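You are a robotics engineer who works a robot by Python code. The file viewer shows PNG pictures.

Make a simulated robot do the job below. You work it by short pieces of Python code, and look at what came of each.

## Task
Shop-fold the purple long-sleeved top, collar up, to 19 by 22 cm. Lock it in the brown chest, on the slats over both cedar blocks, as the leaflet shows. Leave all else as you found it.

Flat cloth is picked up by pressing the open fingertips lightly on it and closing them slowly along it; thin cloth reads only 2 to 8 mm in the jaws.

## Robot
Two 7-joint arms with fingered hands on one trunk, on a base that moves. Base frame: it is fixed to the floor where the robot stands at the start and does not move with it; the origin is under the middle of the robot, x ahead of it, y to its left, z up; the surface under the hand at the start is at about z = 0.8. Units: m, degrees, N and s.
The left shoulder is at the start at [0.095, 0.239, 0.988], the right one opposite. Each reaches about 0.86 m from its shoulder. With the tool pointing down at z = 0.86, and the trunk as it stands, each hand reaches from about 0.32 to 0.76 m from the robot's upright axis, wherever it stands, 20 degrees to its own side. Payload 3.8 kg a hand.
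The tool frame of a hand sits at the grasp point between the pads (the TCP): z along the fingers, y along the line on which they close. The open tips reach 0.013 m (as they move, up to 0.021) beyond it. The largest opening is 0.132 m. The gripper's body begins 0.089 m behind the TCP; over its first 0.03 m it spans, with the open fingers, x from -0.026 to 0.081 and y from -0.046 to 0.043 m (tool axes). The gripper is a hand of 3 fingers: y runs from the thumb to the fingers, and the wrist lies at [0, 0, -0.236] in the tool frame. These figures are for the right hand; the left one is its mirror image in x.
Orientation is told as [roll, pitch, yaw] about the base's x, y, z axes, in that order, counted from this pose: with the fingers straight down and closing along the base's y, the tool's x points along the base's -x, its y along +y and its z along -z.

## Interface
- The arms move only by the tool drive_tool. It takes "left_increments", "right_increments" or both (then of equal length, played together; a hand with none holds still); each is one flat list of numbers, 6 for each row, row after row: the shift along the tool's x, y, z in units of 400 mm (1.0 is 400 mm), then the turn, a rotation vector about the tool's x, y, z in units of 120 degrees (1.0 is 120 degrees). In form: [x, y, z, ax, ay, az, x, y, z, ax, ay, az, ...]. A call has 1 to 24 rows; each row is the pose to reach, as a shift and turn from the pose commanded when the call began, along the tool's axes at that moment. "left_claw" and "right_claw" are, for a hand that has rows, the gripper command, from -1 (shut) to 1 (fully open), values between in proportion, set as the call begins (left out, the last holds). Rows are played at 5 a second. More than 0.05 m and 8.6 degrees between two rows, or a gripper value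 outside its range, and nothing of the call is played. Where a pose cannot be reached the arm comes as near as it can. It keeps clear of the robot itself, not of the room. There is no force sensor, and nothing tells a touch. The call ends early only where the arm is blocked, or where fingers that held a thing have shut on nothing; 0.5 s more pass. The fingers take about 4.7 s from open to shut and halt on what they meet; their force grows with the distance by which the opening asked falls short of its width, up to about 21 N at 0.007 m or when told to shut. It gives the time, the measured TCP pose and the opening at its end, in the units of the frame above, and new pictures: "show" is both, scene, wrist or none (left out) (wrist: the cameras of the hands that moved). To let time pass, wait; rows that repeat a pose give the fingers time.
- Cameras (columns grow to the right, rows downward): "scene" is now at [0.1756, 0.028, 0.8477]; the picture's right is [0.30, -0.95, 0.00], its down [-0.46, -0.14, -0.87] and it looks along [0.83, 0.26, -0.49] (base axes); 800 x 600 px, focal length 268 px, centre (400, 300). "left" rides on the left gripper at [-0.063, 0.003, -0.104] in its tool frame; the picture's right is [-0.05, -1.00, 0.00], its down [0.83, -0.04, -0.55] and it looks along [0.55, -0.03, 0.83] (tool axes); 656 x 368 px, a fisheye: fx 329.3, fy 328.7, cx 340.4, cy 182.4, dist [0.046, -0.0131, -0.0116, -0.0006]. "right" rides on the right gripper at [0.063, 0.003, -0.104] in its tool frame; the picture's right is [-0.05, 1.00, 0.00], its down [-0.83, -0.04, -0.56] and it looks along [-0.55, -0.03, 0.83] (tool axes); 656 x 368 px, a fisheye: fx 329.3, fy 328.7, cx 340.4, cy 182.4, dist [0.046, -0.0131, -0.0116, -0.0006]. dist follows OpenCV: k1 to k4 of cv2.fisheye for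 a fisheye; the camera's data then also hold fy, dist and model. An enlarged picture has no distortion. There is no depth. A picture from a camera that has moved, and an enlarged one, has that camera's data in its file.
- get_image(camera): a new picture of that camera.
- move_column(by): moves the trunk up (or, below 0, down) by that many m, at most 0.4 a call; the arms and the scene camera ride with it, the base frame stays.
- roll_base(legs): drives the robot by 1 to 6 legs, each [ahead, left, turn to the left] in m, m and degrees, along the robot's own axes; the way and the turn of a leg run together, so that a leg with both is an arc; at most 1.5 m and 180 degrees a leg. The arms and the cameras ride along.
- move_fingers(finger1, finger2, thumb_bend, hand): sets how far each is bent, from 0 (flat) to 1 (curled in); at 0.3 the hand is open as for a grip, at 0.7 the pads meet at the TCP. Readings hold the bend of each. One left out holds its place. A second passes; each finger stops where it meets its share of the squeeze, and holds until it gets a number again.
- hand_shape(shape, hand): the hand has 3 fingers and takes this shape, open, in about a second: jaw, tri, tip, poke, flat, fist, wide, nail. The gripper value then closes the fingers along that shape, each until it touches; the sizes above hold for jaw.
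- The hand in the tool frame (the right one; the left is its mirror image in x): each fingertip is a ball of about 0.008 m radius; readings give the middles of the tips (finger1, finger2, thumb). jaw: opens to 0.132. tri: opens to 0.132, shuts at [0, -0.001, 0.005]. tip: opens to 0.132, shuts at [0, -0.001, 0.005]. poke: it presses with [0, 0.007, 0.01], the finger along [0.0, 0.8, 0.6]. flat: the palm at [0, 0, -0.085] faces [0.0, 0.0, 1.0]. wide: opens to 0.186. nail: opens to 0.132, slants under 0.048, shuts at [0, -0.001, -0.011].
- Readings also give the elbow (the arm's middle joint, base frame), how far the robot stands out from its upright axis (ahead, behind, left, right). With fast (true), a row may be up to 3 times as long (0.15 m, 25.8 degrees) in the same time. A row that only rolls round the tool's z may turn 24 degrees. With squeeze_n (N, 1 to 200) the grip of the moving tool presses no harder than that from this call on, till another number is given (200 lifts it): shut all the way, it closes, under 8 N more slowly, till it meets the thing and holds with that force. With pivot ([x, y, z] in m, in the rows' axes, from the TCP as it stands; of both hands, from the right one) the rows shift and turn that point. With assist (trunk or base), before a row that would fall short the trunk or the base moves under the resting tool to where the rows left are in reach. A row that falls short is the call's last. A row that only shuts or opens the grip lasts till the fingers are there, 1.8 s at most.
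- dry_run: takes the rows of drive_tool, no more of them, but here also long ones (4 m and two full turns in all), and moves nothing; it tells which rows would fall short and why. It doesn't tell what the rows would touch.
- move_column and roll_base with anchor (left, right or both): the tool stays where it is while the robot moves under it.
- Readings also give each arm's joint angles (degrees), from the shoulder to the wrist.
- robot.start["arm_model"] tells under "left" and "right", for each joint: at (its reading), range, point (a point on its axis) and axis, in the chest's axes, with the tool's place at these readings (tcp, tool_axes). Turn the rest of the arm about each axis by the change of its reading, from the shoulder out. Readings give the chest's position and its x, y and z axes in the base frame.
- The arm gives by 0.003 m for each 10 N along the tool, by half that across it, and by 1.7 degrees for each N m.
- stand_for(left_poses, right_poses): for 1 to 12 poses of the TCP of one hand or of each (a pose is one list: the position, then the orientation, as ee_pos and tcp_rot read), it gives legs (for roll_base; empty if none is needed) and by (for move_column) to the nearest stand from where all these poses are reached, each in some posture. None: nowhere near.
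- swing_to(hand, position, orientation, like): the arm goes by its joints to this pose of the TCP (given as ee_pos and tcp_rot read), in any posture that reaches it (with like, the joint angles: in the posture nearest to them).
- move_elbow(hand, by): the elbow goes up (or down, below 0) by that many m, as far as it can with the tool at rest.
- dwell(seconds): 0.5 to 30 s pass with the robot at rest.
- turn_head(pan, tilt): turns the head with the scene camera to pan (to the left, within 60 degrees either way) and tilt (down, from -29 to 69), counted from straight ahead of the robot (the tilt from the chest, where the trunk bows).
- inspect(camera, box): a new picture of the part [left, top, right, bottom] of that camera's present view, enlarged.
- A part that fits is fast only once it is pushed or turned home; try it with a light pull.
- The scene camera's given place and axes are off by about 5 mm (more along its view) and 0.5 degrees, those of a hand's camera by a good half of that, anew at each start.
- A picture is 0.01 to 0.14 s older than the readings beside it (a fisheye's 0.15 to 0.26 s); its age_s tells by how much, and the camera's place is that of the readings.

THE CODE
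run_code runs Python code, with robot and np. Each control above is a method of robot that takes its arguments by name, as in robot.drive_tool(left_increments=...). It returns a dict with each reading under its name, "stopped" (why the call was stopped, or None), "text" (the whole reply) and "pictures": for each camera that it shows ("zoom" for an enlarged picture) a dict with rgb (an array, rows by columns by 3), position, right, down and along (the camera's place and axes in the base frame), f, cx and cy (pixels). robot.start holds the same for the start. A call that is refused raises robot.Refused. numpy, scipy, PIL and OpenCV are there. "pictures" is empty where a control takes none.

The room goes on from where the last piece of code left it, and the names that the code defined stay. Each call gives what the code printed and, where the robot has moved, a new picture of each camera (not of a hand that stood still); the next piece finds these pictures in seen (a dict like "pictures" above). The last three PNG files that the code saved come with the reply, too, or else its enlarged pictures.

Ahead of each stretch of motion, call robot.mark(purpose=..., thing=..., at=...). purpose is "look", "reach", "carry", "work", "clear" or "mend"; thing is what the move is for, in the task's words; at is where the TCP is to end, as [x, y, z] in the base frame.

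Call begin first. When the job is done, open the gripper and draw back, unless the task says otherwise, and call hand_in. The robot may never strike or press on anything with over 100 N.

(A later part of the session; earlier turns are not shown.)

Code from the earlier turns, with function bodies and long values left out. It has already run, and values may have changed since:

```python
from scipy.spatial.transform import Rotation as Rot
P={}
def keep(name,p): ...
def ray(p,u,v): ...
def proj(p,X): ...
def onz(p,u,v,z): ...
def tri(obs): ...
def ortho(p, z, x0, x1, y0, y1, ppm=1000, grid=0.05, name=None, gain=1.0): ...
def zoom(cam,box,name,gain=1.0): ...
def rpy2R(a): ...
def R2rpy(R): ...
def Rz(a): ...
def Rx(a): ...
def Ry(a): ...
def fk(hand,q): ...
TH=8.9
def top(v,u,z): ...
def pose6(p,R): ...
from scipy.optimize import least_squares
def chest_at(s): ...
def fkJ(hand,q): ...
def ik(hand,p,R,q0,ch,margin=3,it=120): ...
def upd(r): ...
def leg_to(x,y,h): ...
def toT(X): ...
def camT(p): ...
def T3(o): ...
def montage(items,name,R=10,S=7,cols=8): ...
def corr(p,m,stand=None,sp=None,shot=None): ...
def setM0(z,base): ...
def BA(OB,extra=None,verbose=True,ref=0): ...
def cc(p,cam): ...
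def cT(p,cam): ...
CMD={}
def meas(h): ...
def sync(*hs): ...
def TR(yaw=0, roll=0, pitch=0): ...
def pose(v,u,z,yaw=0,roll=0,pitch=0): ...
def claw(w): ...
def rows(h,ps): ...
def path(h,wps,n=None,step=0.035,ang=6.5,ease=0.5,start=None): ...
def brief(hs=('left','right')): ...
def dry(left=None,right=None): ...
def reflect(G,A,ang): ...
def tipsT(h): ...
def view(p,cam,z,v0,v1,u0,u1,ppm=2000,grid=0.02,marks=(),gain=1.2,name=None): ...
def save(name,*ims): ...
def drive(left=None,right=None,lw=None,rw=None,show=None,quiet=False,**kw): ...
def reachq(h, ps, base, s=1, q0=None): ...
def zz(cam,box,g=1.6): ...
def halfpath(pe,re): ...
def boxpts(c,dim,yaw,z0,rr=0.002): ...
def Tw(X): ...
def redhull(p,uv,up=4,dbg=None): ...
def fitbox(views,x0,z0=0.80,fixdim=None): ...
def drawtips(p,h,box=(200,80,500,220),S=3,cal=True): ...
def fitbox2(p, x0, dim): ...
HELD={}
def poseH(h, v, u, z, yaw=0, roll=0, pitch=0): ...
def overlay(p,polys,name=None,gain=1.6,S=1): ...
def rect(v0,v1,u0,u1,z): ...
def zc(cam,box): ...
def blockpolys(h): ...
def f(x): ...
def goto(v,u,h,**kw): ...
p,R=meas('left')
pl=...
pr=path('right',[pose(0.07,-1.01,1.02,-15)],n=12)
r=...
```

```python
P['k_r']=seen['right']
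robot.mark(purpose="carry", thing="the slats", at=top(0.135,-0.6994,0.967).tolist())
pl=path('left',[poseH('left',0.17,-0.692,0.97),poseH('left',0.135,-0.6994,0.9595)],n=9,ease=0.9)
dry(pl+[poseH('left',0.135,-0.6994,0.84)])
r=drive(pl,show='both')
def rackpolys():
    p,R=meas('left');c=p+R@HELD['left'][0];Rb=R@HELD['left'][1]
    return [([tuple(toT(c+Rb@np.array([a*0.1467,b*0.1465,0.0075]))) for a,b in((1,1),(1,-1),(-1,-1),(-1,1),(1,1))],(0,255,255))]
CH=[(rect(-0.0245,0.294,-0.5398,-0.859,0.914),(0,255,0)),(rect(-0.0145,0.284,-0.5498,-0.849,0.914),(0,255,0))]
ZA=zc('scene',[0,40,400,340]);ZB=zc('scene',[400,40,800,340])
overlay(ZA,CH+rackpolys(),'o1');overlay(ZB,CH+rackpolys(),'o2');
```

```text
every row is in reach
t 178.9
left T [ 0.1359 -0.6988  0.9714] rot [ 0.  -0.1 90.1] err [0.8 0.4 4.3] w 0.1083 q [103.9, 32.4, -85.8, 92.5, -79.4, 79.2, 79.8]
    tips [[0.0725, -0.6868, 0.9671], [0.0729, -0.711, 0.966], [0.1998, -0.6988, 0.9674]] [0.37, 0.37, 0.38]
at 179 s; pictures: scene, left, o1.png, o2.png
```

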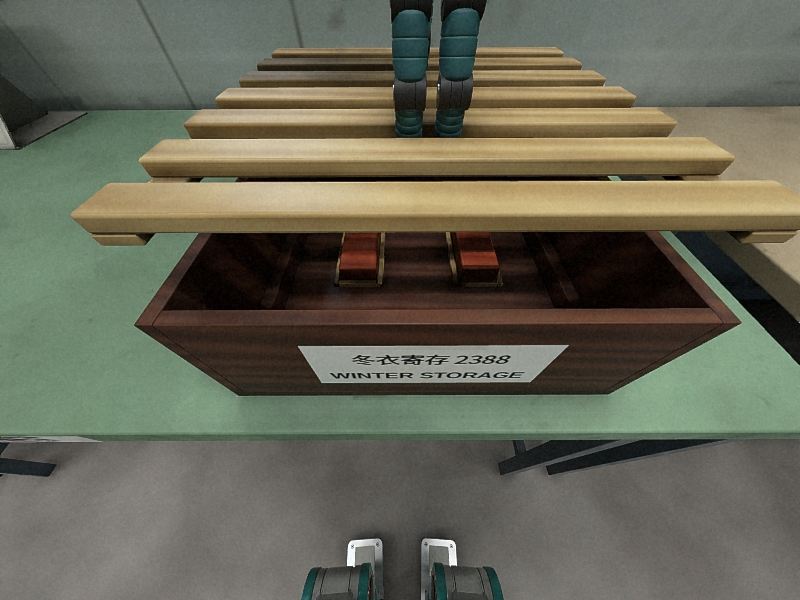

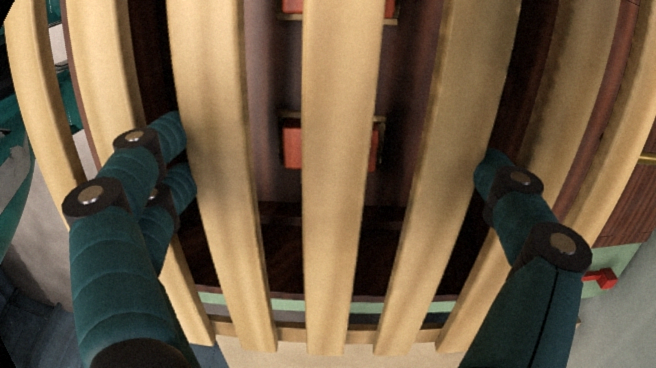

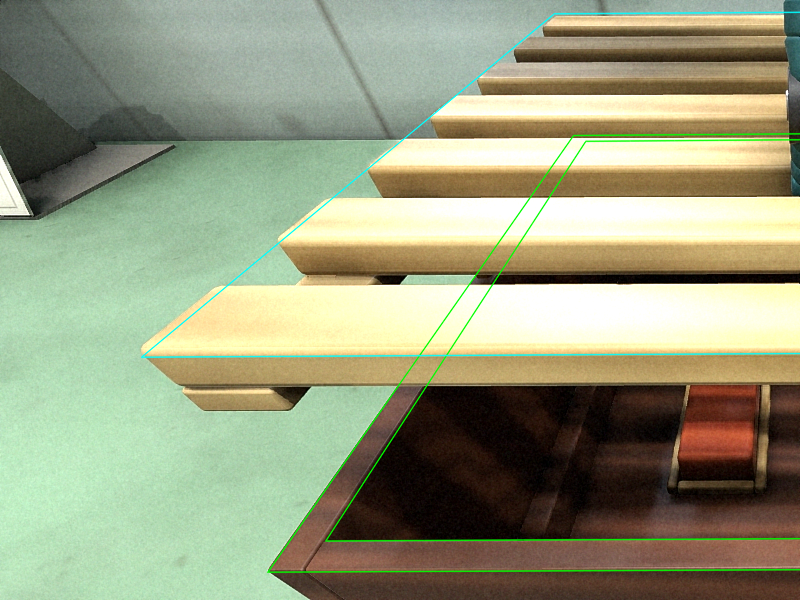

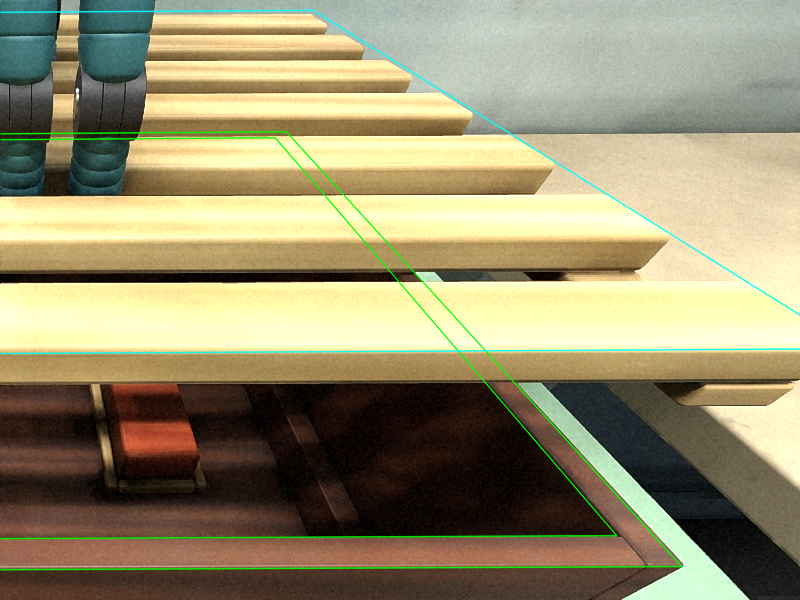

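```python
def f(x):
    Rb=Rot.from_euler('xyz',x[3:6],degrees=True).as_matrix();o=[]
    for Z,sg,L in((ZA,1,[(0,141,353),(1,277,243),(2,368,169),(3,430,118),(6,543,25)]),(ZB,-1,[(1,669,238),(2,553,166),(3,473,115),(4,411,78),(6,327,22)])):
        for i,a,b in L:o+=list(proj(Z,Tw(x[:3]+Rb@[-0.1467+0.04475*i+0.0005,sg*x[6]/2,0.007]))-[a,b])
    return np.array(o)
s=least_squares(f,[0.135,-0.699,0.963,0,0,0,0.293],x_scale=[.001]*3+[1]*3+[.001]);print(np.round(s.x,4),np.round(np.sqrt((s.fun**2).mean()),2))
print([np.round(toT(onz(Z,a,b,0.914)),4) for Z,a,b in((ZA,326,541),(ZB,617,535))])
```

```text
[ 0.1352 -0.6984  0.9643  0.1828  0.0697 -0.0426  0.2902] 0.68
[array([-0.0145, -0.5498,  0.914 ]), array([-0.0143, -0.8492,  0.914 ])]
at 179 s; pictures: none, as the robot has not moved
```

```python
sync('left');p0,R0_=CMD['left'];dv=Rz(TH)@np.array([-0.0002,-0.001,0])
robot.mark(purpose="carry", thing="the slats", at=top(0.135,-0.6994,0.848).tolist())
r=drive(path('left',[(p0+dv+[0,0,-0.015],R0_),(p0+dv+[0,0,-0.049],R0_)],n=5,ease=0.6))
e=meas('left')[0]-CMD['left'][0]
if abs(e[2])<0.002 and not r.get('bad'):
    r=drive(path('left',[(p0+dv+[0,0,-0.1225],R0_)],n=7,ease=0.8),show='wrist')
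```

```text
t 180.4
left T [ 0.1363 -0.7003  0.9246] rot [-1.2  0.  90. ] err [ 0.6 -0.4  2.2] w 0.108 q [100.2, 30.4, -88.7, 92.8, -84.8, 74.9, 81.7]
    tips [[0.073, -0.6882, 0.919], [0.0734, -0.7124, 0.9179], [0.2002, -0.7004, 0.9219]] [0.37, 0.37, 0.38]
at 180 s; pictures: scene, left
```

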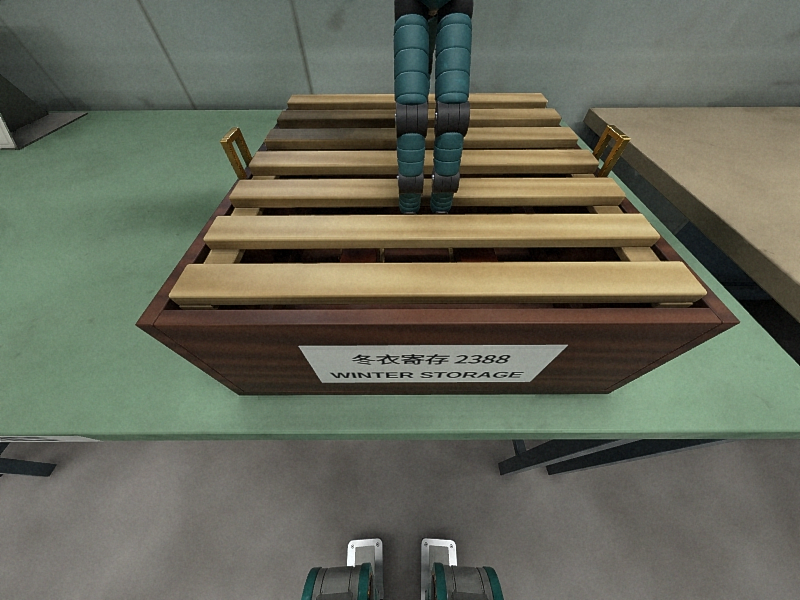

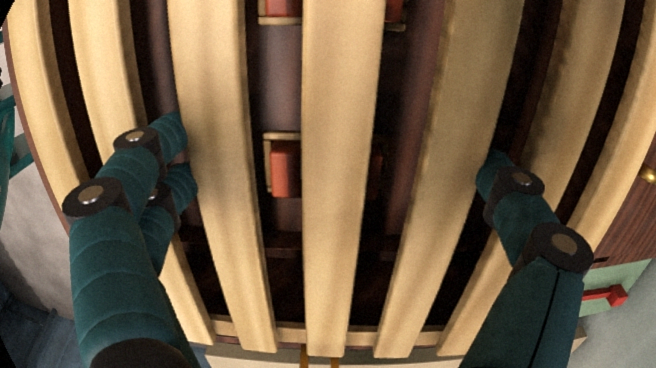

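```python
ZA=zc('scene',[120,230,280,350]);ZB=zc('scene',[600,230,760,350])
overlay(ZA,CH,'o1');overlay(ZB,CH,'o2');overlay(zc('scene',[240,70,600,200]),CH,'o3');
```

```text
at 180 s; pictures: o1.png, o2.png, o3.png
```

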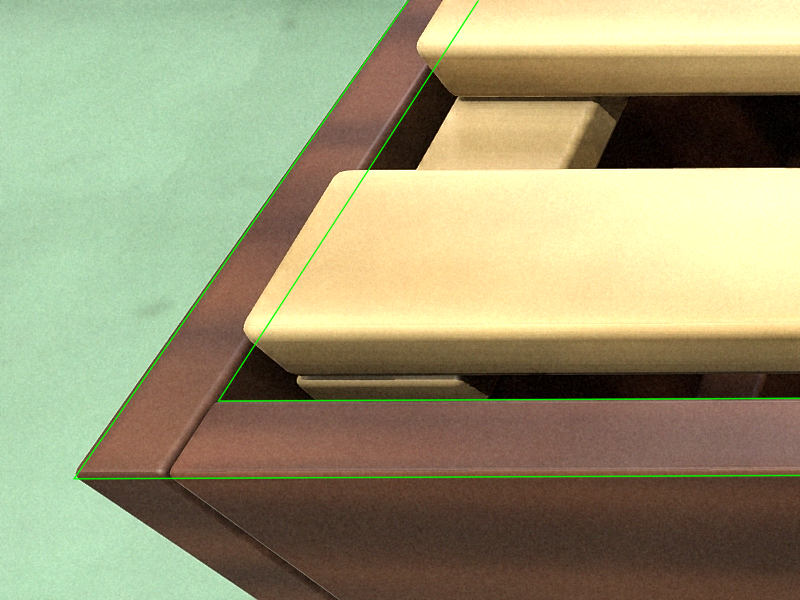

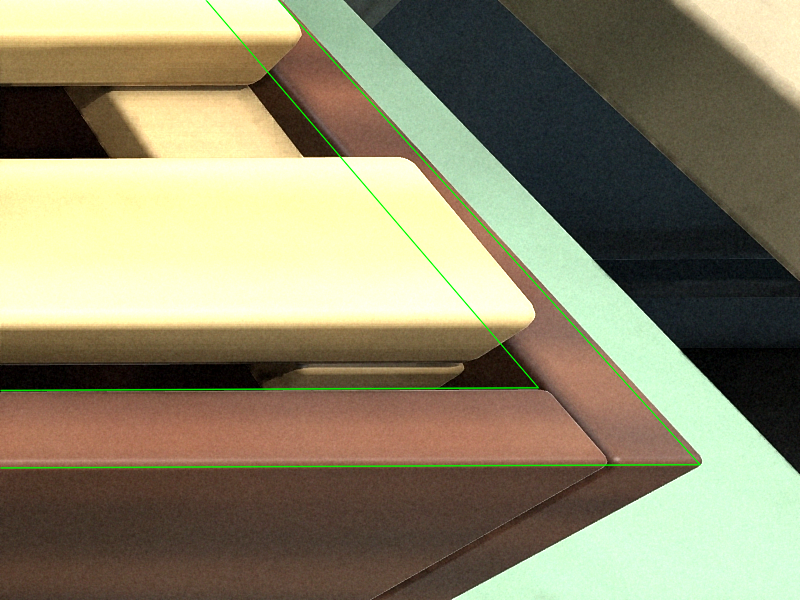

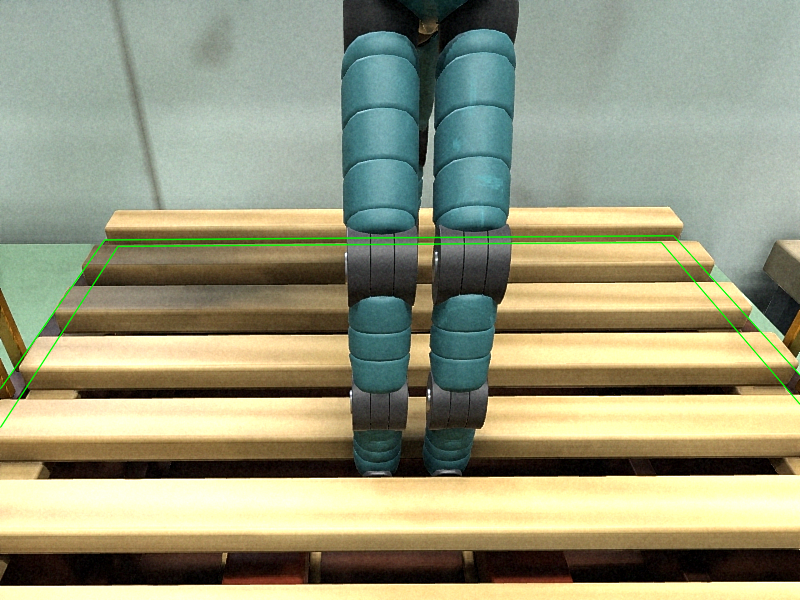

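```python
robot.mark(purpose="mend", thing="the slats", at=top(0.133,-0.6994,0.91).tolist())
dv=Rz(TH)@np.array([-0.0029,-0.001,0])
r=drive([(p0+dv*0.6+[0,0,-0.042],R0_),(p0+dv+[0,0,-0.041],R0_),(p0+dv+[0,0,-0.046],R0_),(p0+dv+[0,0,-0.052],R0_)])
e=meas('left')[0]-CMD['left'][0];tl=R2rpy(Rz(-TH)@meas('left')[1])
if abs(e[2])<0.0015 and abs(tl[0])<0.6:
    robot.mark(purpose="carry", thing="the slats", at=top(0.133,-0.6994,0.848).tolist())
    r=drive(path('left',[(p0+dv+[0,0,-0.123],R0_)],n=7,ease=0.8),show='wrist')
```

```text
t 181.6
left T [ 0.1335 -0.6998  0.9198] rot [-0.1 -0.1 90. ] err [0.5 0.  0.4] w 0.108 q [99.7, 30.3, -88.7, 92.5, -84.2, 75.0, 81.2]
    tips [[0.0701, -0.6877, 0.9154], [0.0705, -0.7119, 0.9143], [0.1974, -0.6999, 0.9159]] [0.37, 0.37, 0.38]
t 183.3
left T [ 0.1333 -0.6999  0.8494] rot [ 0.  0. 90.] err [ 0.3 -0.1  1. ] w 0.108 q [93.6, 26.6, -92.7, 88.9, -90.0, 69.9, 81.1]
    tips [[0.0699, -0.6878, 0.8451], [0.0703, -0.712, 0.844], [0.1972, -0.7, 0.8454]] [0.37, 0.37, 0.38]
at 183 s; pictures: scene, left
```

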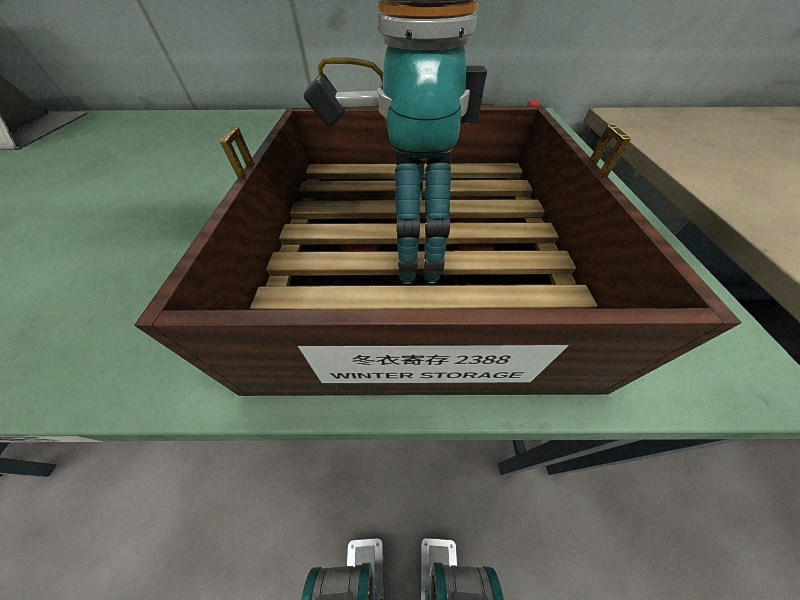

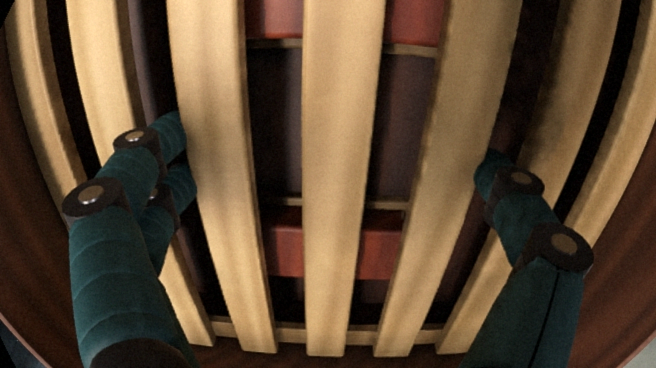

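```python
r=drive([(p0+dv+[0,0,-0.126],R0_)])
e=meas('left')[0]-CMD['left'][0]
if e[2]>0.002:
    robot.mark(purpose="clear", thing="the slats", at=top(0.133,-0.70,0.89).tolist())
    z0=meas('left')[0][2]-p0[2]
    r=drive([(p0+dv+[0,0,z0+d],R0_) for d in(-0.001,0,0.001,0.005,0.013,0.025,0.04)],lw=0.1155,show='wrist')
```

```text
t 183.7
left T [ 0.1334 -0.7002  0.8489] rot [ 0.   0.1 90. ] err [ 0.5 -0.4  3.5] w 0.108 q [93.5, 26.5, -92.7, 88.8, -90.1, 69.9, 81.0]
    tips [[0.07, -0.6881, 0.8446], [0.0704, -0.7123, 0.8435], [0.1973, -0.7003, 0.8449]] [0.37, 0.37, 0.38]
t 185.5
left T [ 0.1327 -0.7001  0.8898] rot [-0.1  0.  90. ] err [-0.3 -0.4  0.9] w 0.1153 q [96.9, 28.8, -90.1, 91.5, -87.1, 73.0, 81.4]
    tips [[0.0679, -0.6876, 0.8837], [0.0665, -0.7131, 0.8844], [0.199, -0.7002, 0.8865]] [0.35, 0.35, 0.35]
at 186 s; pictures: scene, left
```

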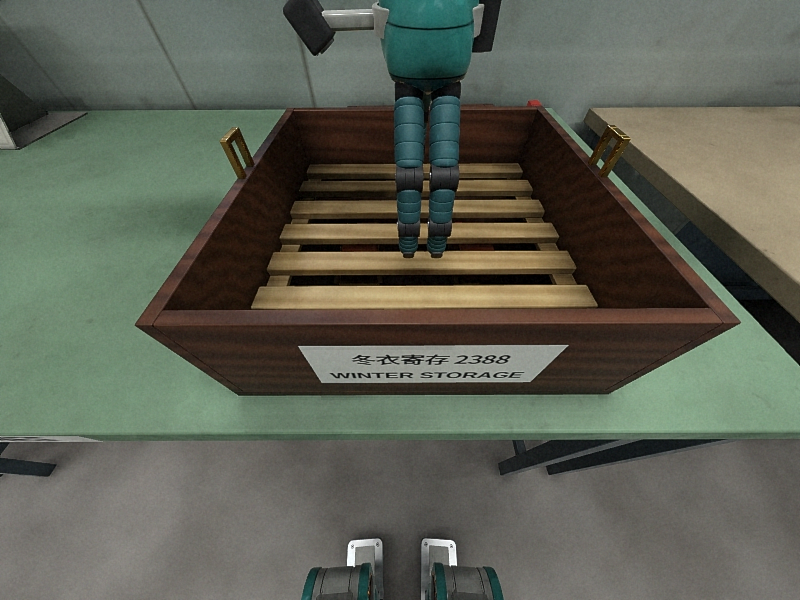

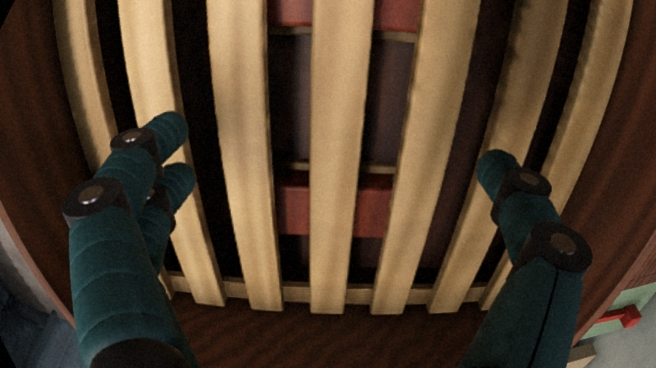

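```python
sync()
robot.mark(purpose="reach", thing="the folded purple top", at=top(0.19,-0.075,0.99).tolist())
pl=path('left',[pose(0.14,-0.69,0.955,90),pose(0.165,-0.63,0.99,90,-3),pose(0.18,-0.58,0.995,92,-6,-3)],n=15,ease=0.8)
pr=path('right',[pose(0.13,-0.91,1.015,40,2),pose(0.185,-0.79,0.995,90,6,-3)],n=17,ease=0.8)
dry(pl,pr)
r=drive(pl,pr,lw=0.042,rw=0.042,quiet=True)
r=goto(-0.285,-0.002,0);brief()
```

```text
every row is in reach
base None [-0.2896  0.0009] 1.3
left T [0.1724 0.1096 0.9941] rot [ 2.9  6.  93.5] err [0. 0. 0.] w 0.0405 q [98.4, 51.8, -82.4, 94.0, -74.5, 79.3, 63.2]
    tips [[0.1427, 0.1183, 0.9878], [0.1442, 0.0957, 0.9911], [0.202, 0.1109, 0.9889]] [0.57, 0.57, 0.58]
right T [ 0.1816 -0.101   0.9982] rot [ 2.8 -6.  90.8] err [0. 0. 0.] w 0.0413 q [90.5, 50.5, -70.2, 92.7, 99.3, -87.8, -118.6]
    tips [[0.1528, -0.1125, 0.9939], [0.1518, -0.0891, 0.9958], [0.2116, -0.0998, 0.9925]] [0.57, 0.57, 0.57]
at 196 s; pictures: scene, right, left
```

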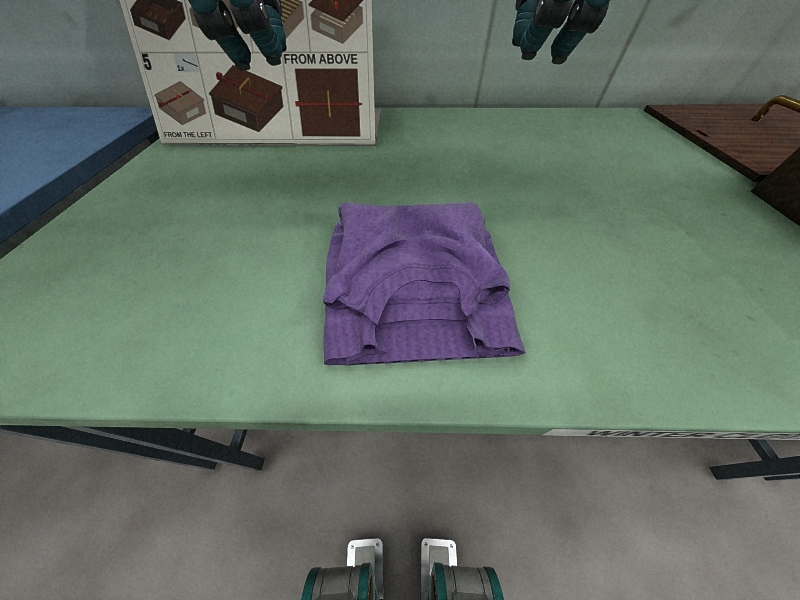

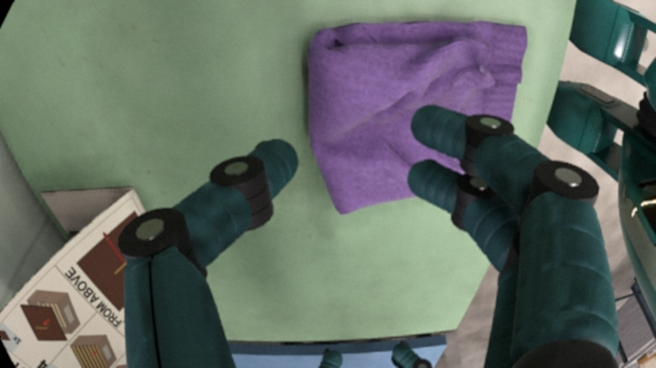

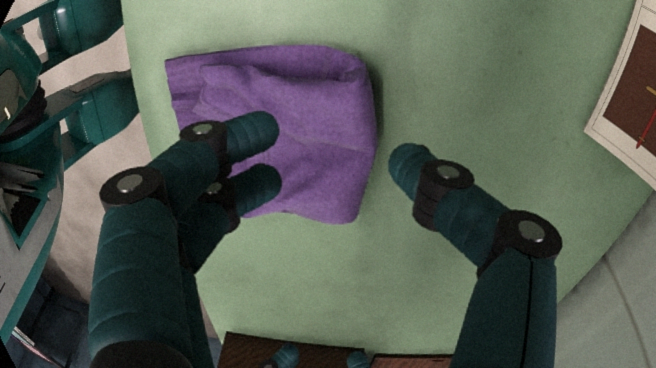

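```python
save('o1',view(seen['left'],'left',0.815,-0.03,0.25,-0.14,0.14,ppm=2000,gain=1.4),view(seen['right'],'right',0.815,-0.03,0.25,-0.14,0.14,ppm=2000,gain=1.4))
```

```text
at 196 s; pictures: o1.png
```

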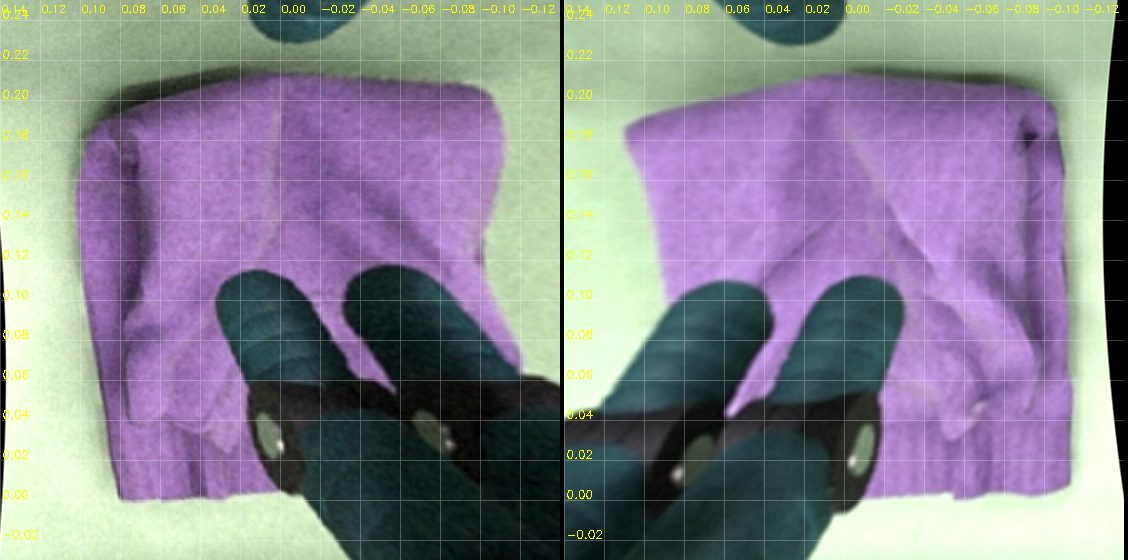

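```python
robot.mark(purpose="reach", thing="the folded purple top", at=top(0.191,-0.005,0.82).tolist())
pl=path('left',[pose(0.187,0.068,0.90,93,-6,-6),pose(0.187,0.063,0.862,93,-6,-7)],n=8,ease=0.8)
pr=path('right',[pose(0.194,-0.077,0.90,92,6,-6),pose(0.195,-0.073,0.862,92,6,-7)],n=8,ease=0.8)
dry(pl+[pose(0.187,0.063,0.812,93,-6,-7)],pr+[pose(0.195,-0.073,0.812,92,6,-7)])
r=drive(pl,pr,show='both');pp=r['pictures']
save('o1',view(pp['left'],'left',0.82,0.11,0.27,-0.04,0.14,marks=tipsT('left'),gain=1.5),view(pp['right'],'right',0.82,0.11,0.27,-0.15,0.03,marks=tipsT('right'),gain=1.5))
```

```text
every row is in reach
t 198.3
left T [0.1872 0.0623 0.8648] rot [ 7.   5.6 93.6] err [ 0.3 -0.6  2.8] w 0.0405 q [88.8, 36.2, -86.9, 78.2, -79.5, 72.7, 59.4]
    tips [[0.1572, 0.0712, 0.8607], [0.1588, 0.0486, 0.8638], [0.2163, 0.0635, 0.8575]] [0.57, 0.57, 0.58]
right T [ 0.1948 -0.0727  0.8657] rot [ 6.6 -6.2 91.2] err [-0.3  0.3  3.7] w 0.0413 q [81.2, 38.4, -75.7, 79.2, 92.6, -79.8, -124.8]
    tips [[0.1659, -0.0846, 0.8633], [0.1646, -0.0612, 0.8653], [0.2243, -0.0711, 0.858]] [0.57, 0.57, 0.57]
at 198 s; pictures: scene, right, left, o1.png
```

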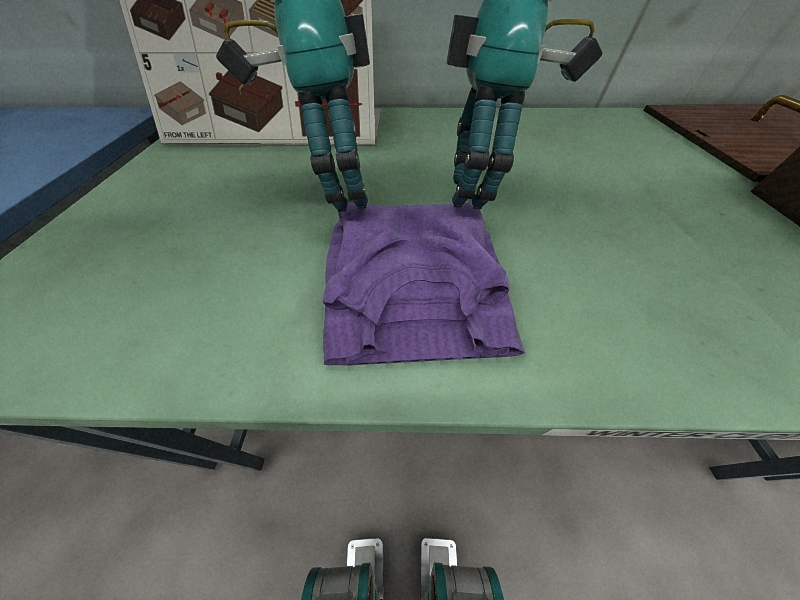

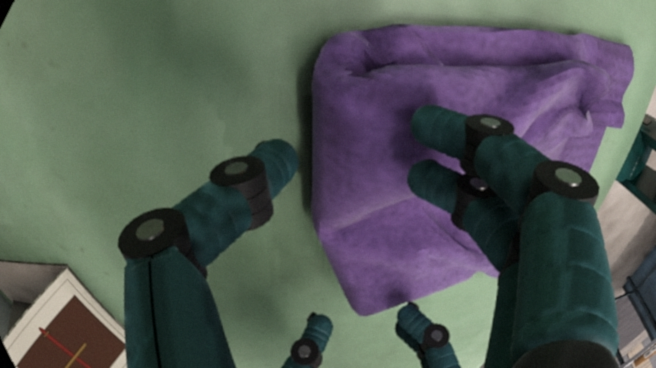

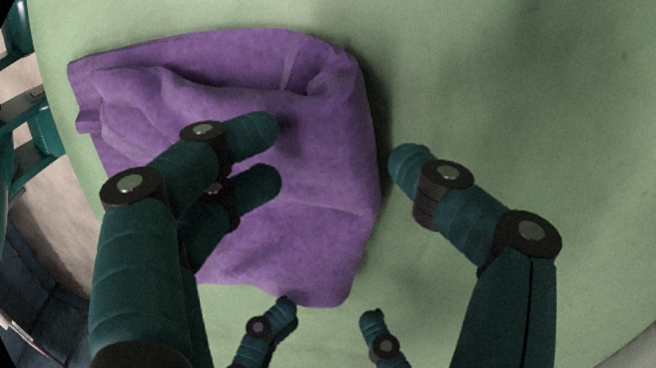

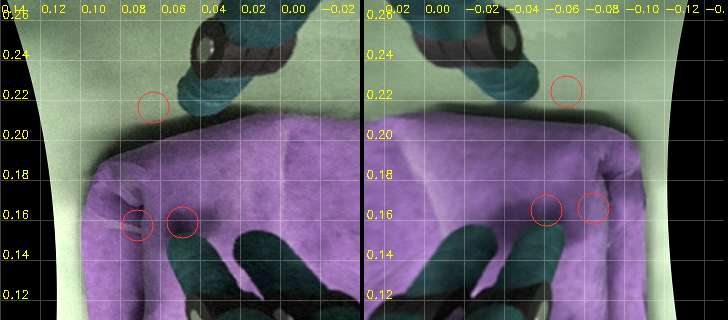

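```python
sync()
pl=path('left',[pose(0.187,0.063,0.815,93,-6,-7)],n=7,ease=1)
pr=path('right',[pose(0.195,-0.073,0.8175,92,6,-7)],n=7,ease=1)
r=drive(pl,pr,show='both')
```

```text
t 200.2
left T [0.1866 0.0625 0.8188] rot [ 7.9  5.8 93.7] err [-0.3 -0.5  3.8] w 0.0418 q [84.6, 32.8, -88.2, 73.0, -80.9, 70.1, 56.4]
    tips [[0.1566, 0.0721, 0.8167], [0.1588, 0.0486, 0.8201], [0.2156, 0.0636, 0.8111]] [0.58, 0.58, 0.58]
right T [ 0.1952 -0.0719  0.823 ] rot [ 7.1 -6.3 91.1] err [0.  1.1 5.5] w 0.0427 q [77.6, 35.4, -76.7, 74.5, 90.4, -77.0, -127.5]
    tips [[0.1659, -0.085, 0.8207], [0.1651, -0.0604, 0.8229], [0.2246, -0.0704, 0.8151]] [0.58, 0.58, 0.57]
at 200 s; pictures: scene, right, left
```

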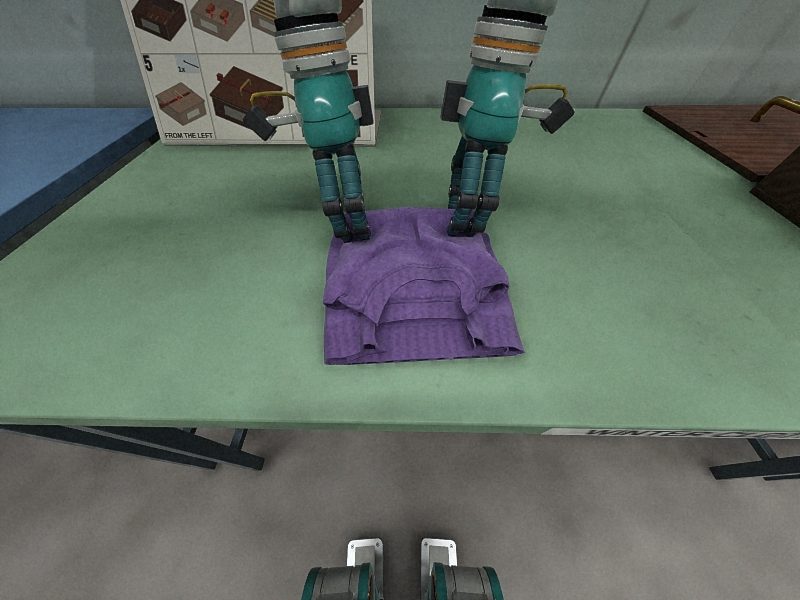

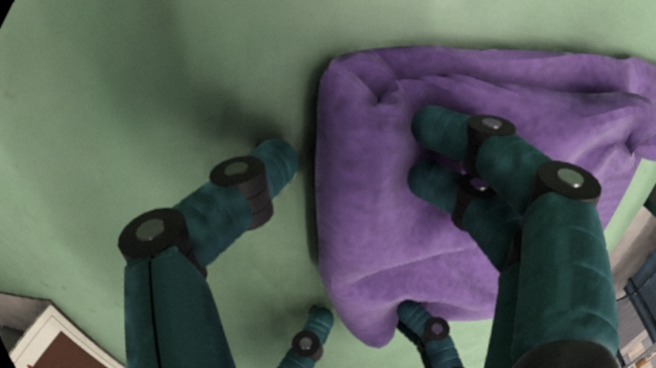

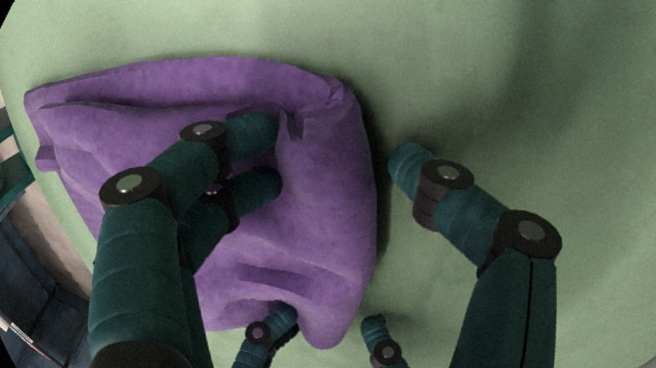

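```python
robot.mark(purpose="work", thing="pinch the folded purple top", at=top(0.173,-0.005,0.818).tolist())
du=[0.0035,0.007,0.0105,0.014,0.0165,0.018,0.018,0.018]
pl=[pose(0.187-d,0.063,0.8148,93,-6,-8-min(3,250*d)) for d in du]
pr=[pose(0.195-d,-0.073,0.8180,92,6,-8-min(3,250*d)) for d in du]
r=drive(pl,pr,lw=0,rw=0,squeeze_n=200)
save('o1',zz('left',[230,40,450,260],1.7),zz('right',[240,40,460,260],1.5))
```

```text
t 202.3
left T [0.1682 0.062  0.8197] rot [11.6  5.6 94.2] err [-0.6 -1.1  4.9] w 0.0162 q [84.2, 33.2, -87.8, 74.1, -78.6, 72.2, 56.7]
    tips [[0.1554, 0.0729, 0.8156], [0.1556, 0.0491, 0.8194], [0.1846, 0.0624, 0.8128]] [0.68, 0.67, 0.64]
right T [ 0.177  -0.0721  0.8242] rot [11.  -6.5 90.8] err [-0.1  0.9  6.2] w 0.0157 q [77.1, 35.6, -76.0, 75.3, 92.9, -79.5, -127.4]
    tips [[0.165, -0.0837, 0.8203], [0.1654, -0.0595, 0.8221], [0.1941, -0.0711, 0.8173]] [0.68, 0.69, 0.64]
at 202 s; pictures: scene, right, left, o1.png
```

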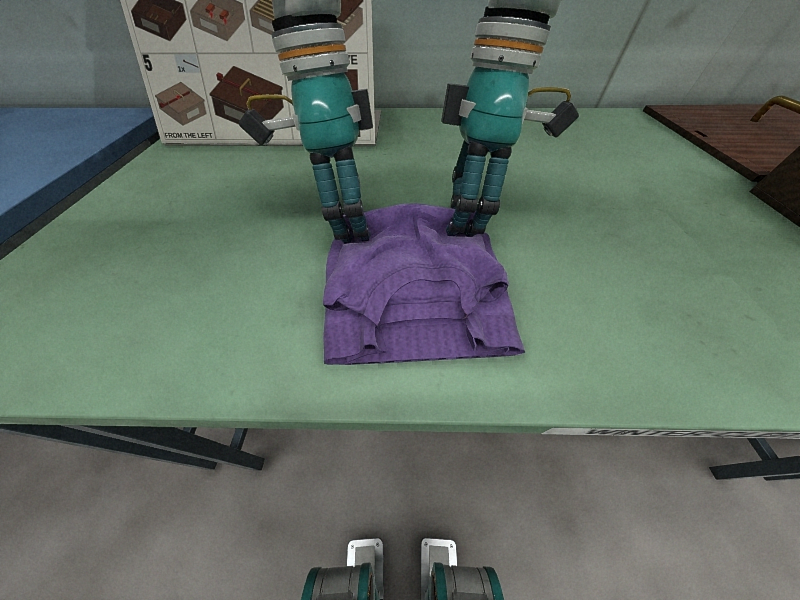

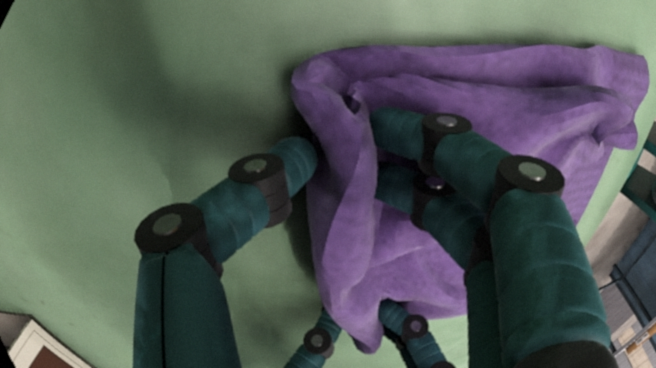

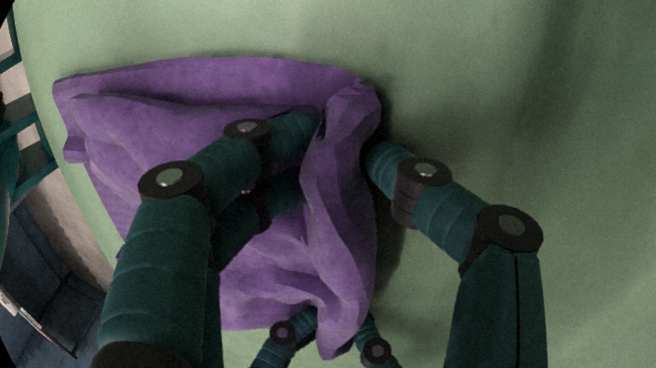

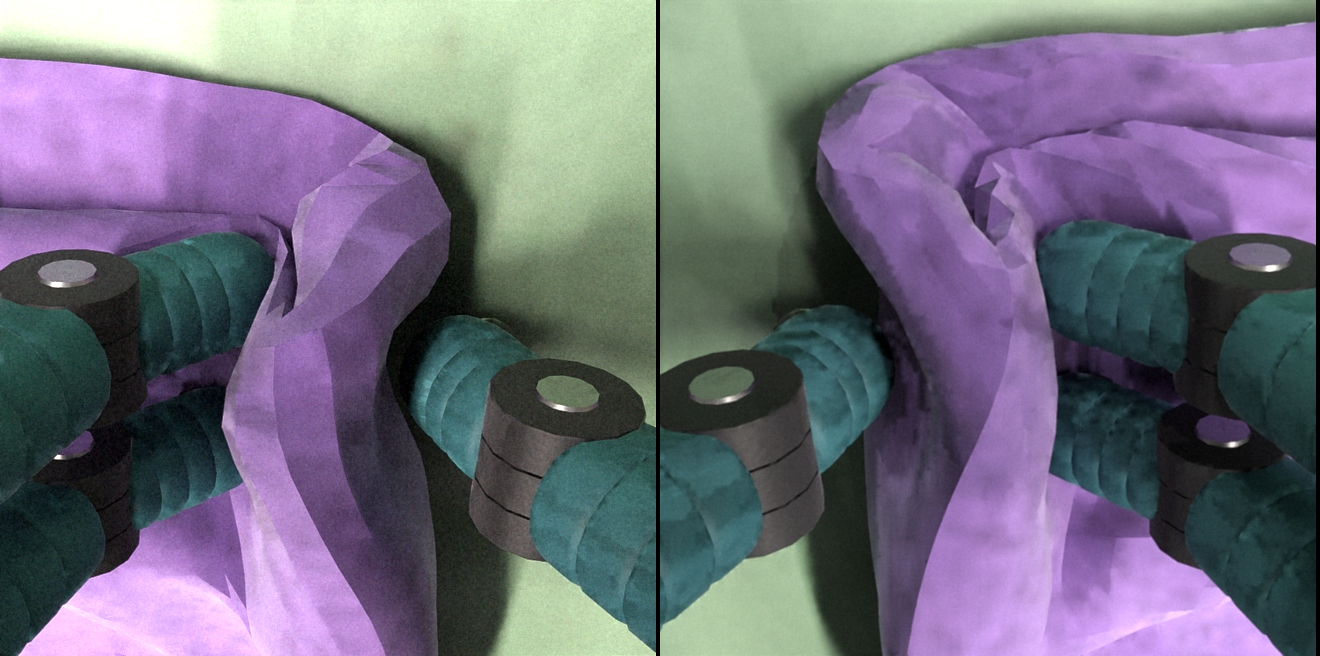

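```python
def pair(v,uc,z,pt,rl=6,half=0.0695,sk=0,dz=0.002):
    return pose(v-sk,uc+half,z-dz/2,90,-rl,pt),pose(v+sk,uc-half,z+dz/2,90,rl,pt)
K=[pair(0.160,-0.005,0.855,-8,half=0.068,sk=0.004,dz=0.004),pair(0.115,-0.004,0.93,0,sk=0.003,dz=0.003),pair(0.075,-0.002,1.01,8,7,sk=0.001),pair(0.075,0,1.14,15,8)]
pl=path('left',[k[0] for k in K],n=24,ease=0.9);pr=path('right',[k[1] for k in K],n=24,ease=0.9)
dry(pl,pr)
K2=[pair(0.03,0,1.12,10,8),pair(0.005,0,1.03,0,8),pair(0.1,0,0.95,0,7),pair(0.21,0,0.875,0,6)]
dry(pl[2::3]+[k[0] for k in K2],pr[2::3]+[k[1] for k in K2])
```

```text
every row is in reach
every row is in reach
at 206 s; pictures: scene
```

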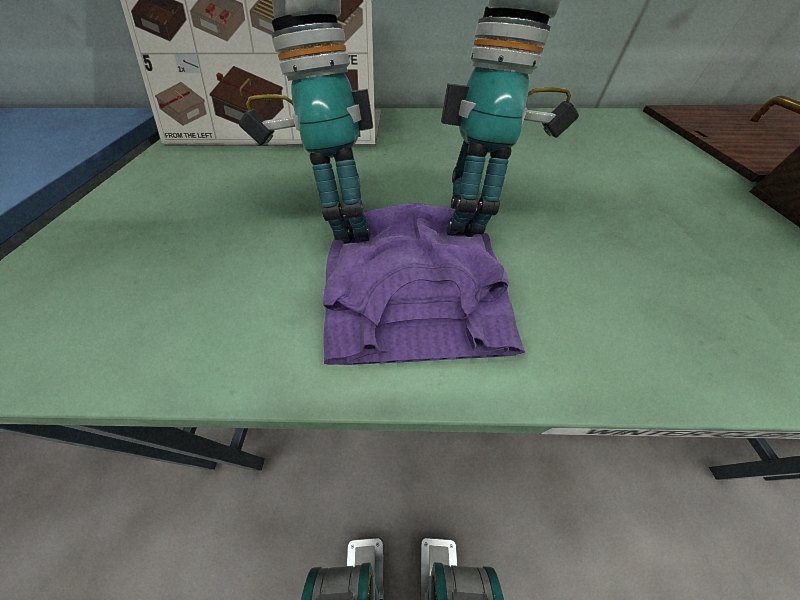

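```python
robot.mark(purpose="carry", thing="the folded purple top", at=top(0.075,0,1.14).tolist())
r=drive(pl,pr,show='both')
```

```text
t 211.0
left T [0.0757 0.069  1.1391] rot [-14.8   7.5  88.2] err [ 0.7 -0.4  0.1] w 0.0138 q [115.1, 60.7, -72.4, 121.6, -74.6, 81.7, 85.9]
    tips [[0.0667, 0.0807, 1.131], [0.0654, 0.0557, 1.1336], [0.0911, 0.0688, 1.1402]] [0.69, 0.69, 0.65]
right T [ 0.0757 -0.071   1.1411] rot [-15.   -7.8  92.2] err [ 0.9 -1.4  0.1] w 0.0146 q [104.9, 59.4, -59.4, 122.8, 101.9, -90.8, -90.7]
    tips [[0.0673, -0.0818, 1.1335], [0.0671, -0.0587, 1.1364], [0.0923, -0.0708, 1.1422]] [0.7, 0.7, 0.64]
at 211 s; pictures: scene, right, left
```

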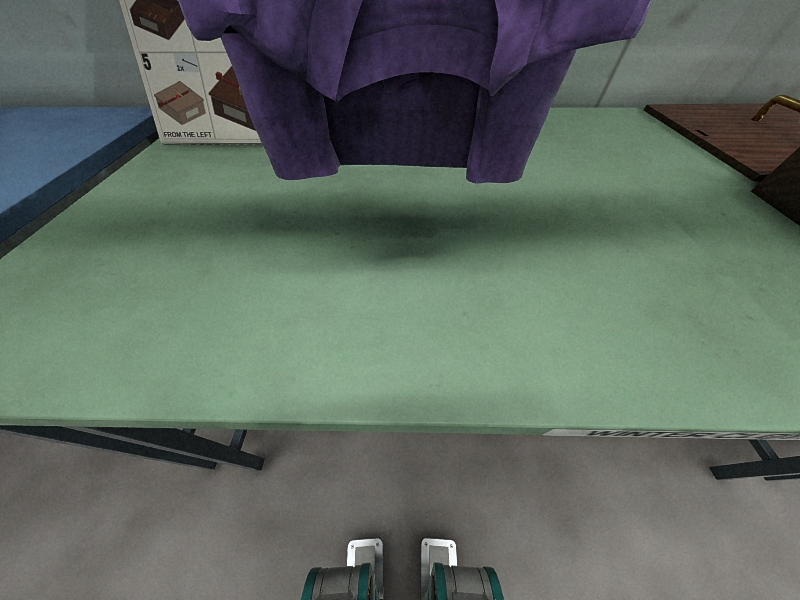

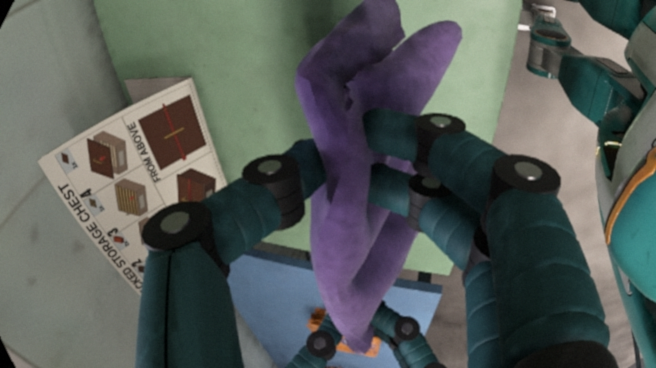

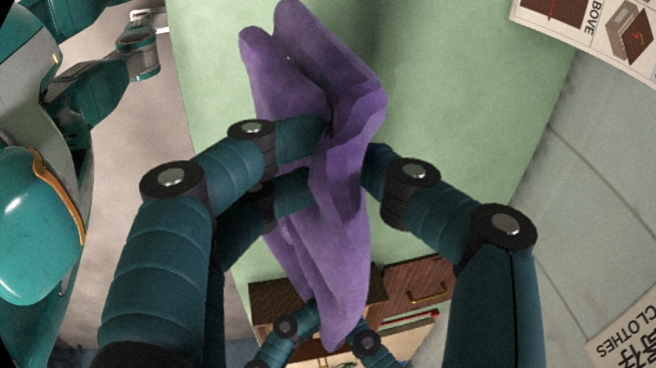

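```python
Sg=cT(seen['scene'],'scene')
for a,b in((279,180),(522,181),(400,165),(333,99),(492,94)):
    d=ray(Sg,a,b);print(np.round(Sg['position']+d*(0.075-Sg['position'][0])/d[0],4))
k=pair(0.07,0,1.168,17,8)
pl=path('left',[k[0]],n=3);pr=path('right',[k[1]],n=3);dry(pl,pr)
robot.mark(purpose="carry", thing="the folded purple top", at=top(0.07,-0.70,1.168).tolist())
r=drive(pl,pr,quiet=True)
if not r.get('bad'):
    r=goto(-0.29,-0.70,0);brief()
```

```text
[0.075  0.0912 0.9347]
[ 0.075  -0.079   0.9346]
[0.075  0.0058 0.9454]
[0.075  0.0432 0.9822]
[ 0.075  -0.045   0.9844]
every row is in reach
base None [-0.2956 -0.7194] -0.6
left T [ 0.0684 -0.6586  1.167 ] rot [-16.8   7.7  86.4] err [0. 0. 0.] w 0.0138 q [119.0, 61.9, -71.6, 121.2, -72.1, 82.8, 85.7]
    tips [[0.06, -0.6466, 1.1586], [0.058, -0.6716, 1.1612], [0.0838, -0.6591, 1.1687]] [0.69, 0.69, 0.65]
right T [ 0.0657 -0.7984  1.1691] rot [-16.8  -7.8  91. ] err [0. 0. 0.] w 0.0146 q [108.0, 59.8, -57.4, 122.0, 104.0, -92.9, -90.5]
    tips [[0.0573, -0.809, 1.1612], [0.0576, -0.7859, 1.1641], [0.0823, -0.7987, 1.1707]] [0.7, 0.7, 0.64]
at 223 s; pictures: scene, right, left
```

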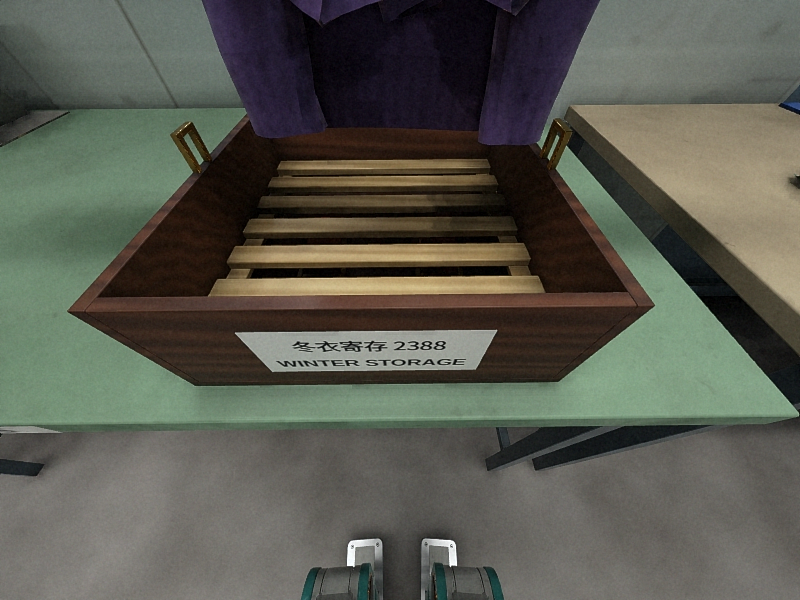

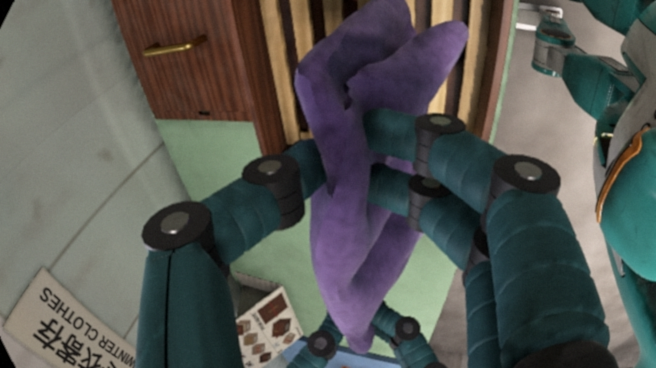

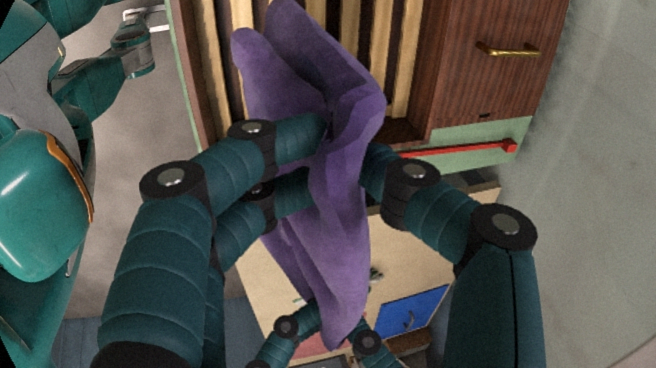

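```python
UC=-0.703
robot.mark(purpose="carry", thing="the folded purple top", at=top(0.022,UC,1.075).tolist())
K=[pair(0.04,-0.71,1.135,14,8),pair(0.022,UC,1.075,8,8)]
pl=path('left',[k[0] for k in K],n=11,ease=0.9);pr=path('right',[k[1] for k in K],n=11,ease=0.9)
K2=[pair(0.03,UC,1.03,5,8),pair(0.11,UC,0.955,5,7),pair(0.21,UC,0.878,5,6),pair(0.225,UC,0.885,12,6)]
dry(pl+[k[0] for k in K2],pr+[k[1] for k in K2])
r=drive(pl,pr,show='both');pp=r['pictures']
overlay(zc('scene',[150,60,650,360]),CH+[(rect(-0.013,0.0115,-0.554,-0.845,0.848),(255,255,0)),(rect(0.031,0.056,-0.554,-0.845,0.848),(255,255,0))],'o1',1.9);
```

```text
every row is in reach
t 226.1
left T [ 0.0217 -0.6334  1.0757] rot [-8.1  7.9 88.9] err [-0.3  0.   1.7] w 0.0138 q [109.4, 65.0, -74.7, 133.2, -75.0, 76.8, 92.3]
    tips [[0.0119, -0.6217, 1.0687], [0.0108, -0.6467, 1.0715], [0.0372, -0.6336, 1.075]] [0.69, 0.69, 0.65]
right T [ 0.0223 -0.7722  1.0778] rot [-8.2 -7.9 91.3] err [0.2 0.4 1.8] w 0.0146 q [100.2, 53.6, -62.0, 129.1, 100.4, -87.3, -82.2]
    tips [[0.013, -0.783, 1.0713], [0.0132, -0.7599, 1.0741], [0.0389, -0.772, 1.0769]] [0.7, 0.7, 0.64]
at 226 s; pictures: scene, right, left, o1.png
```

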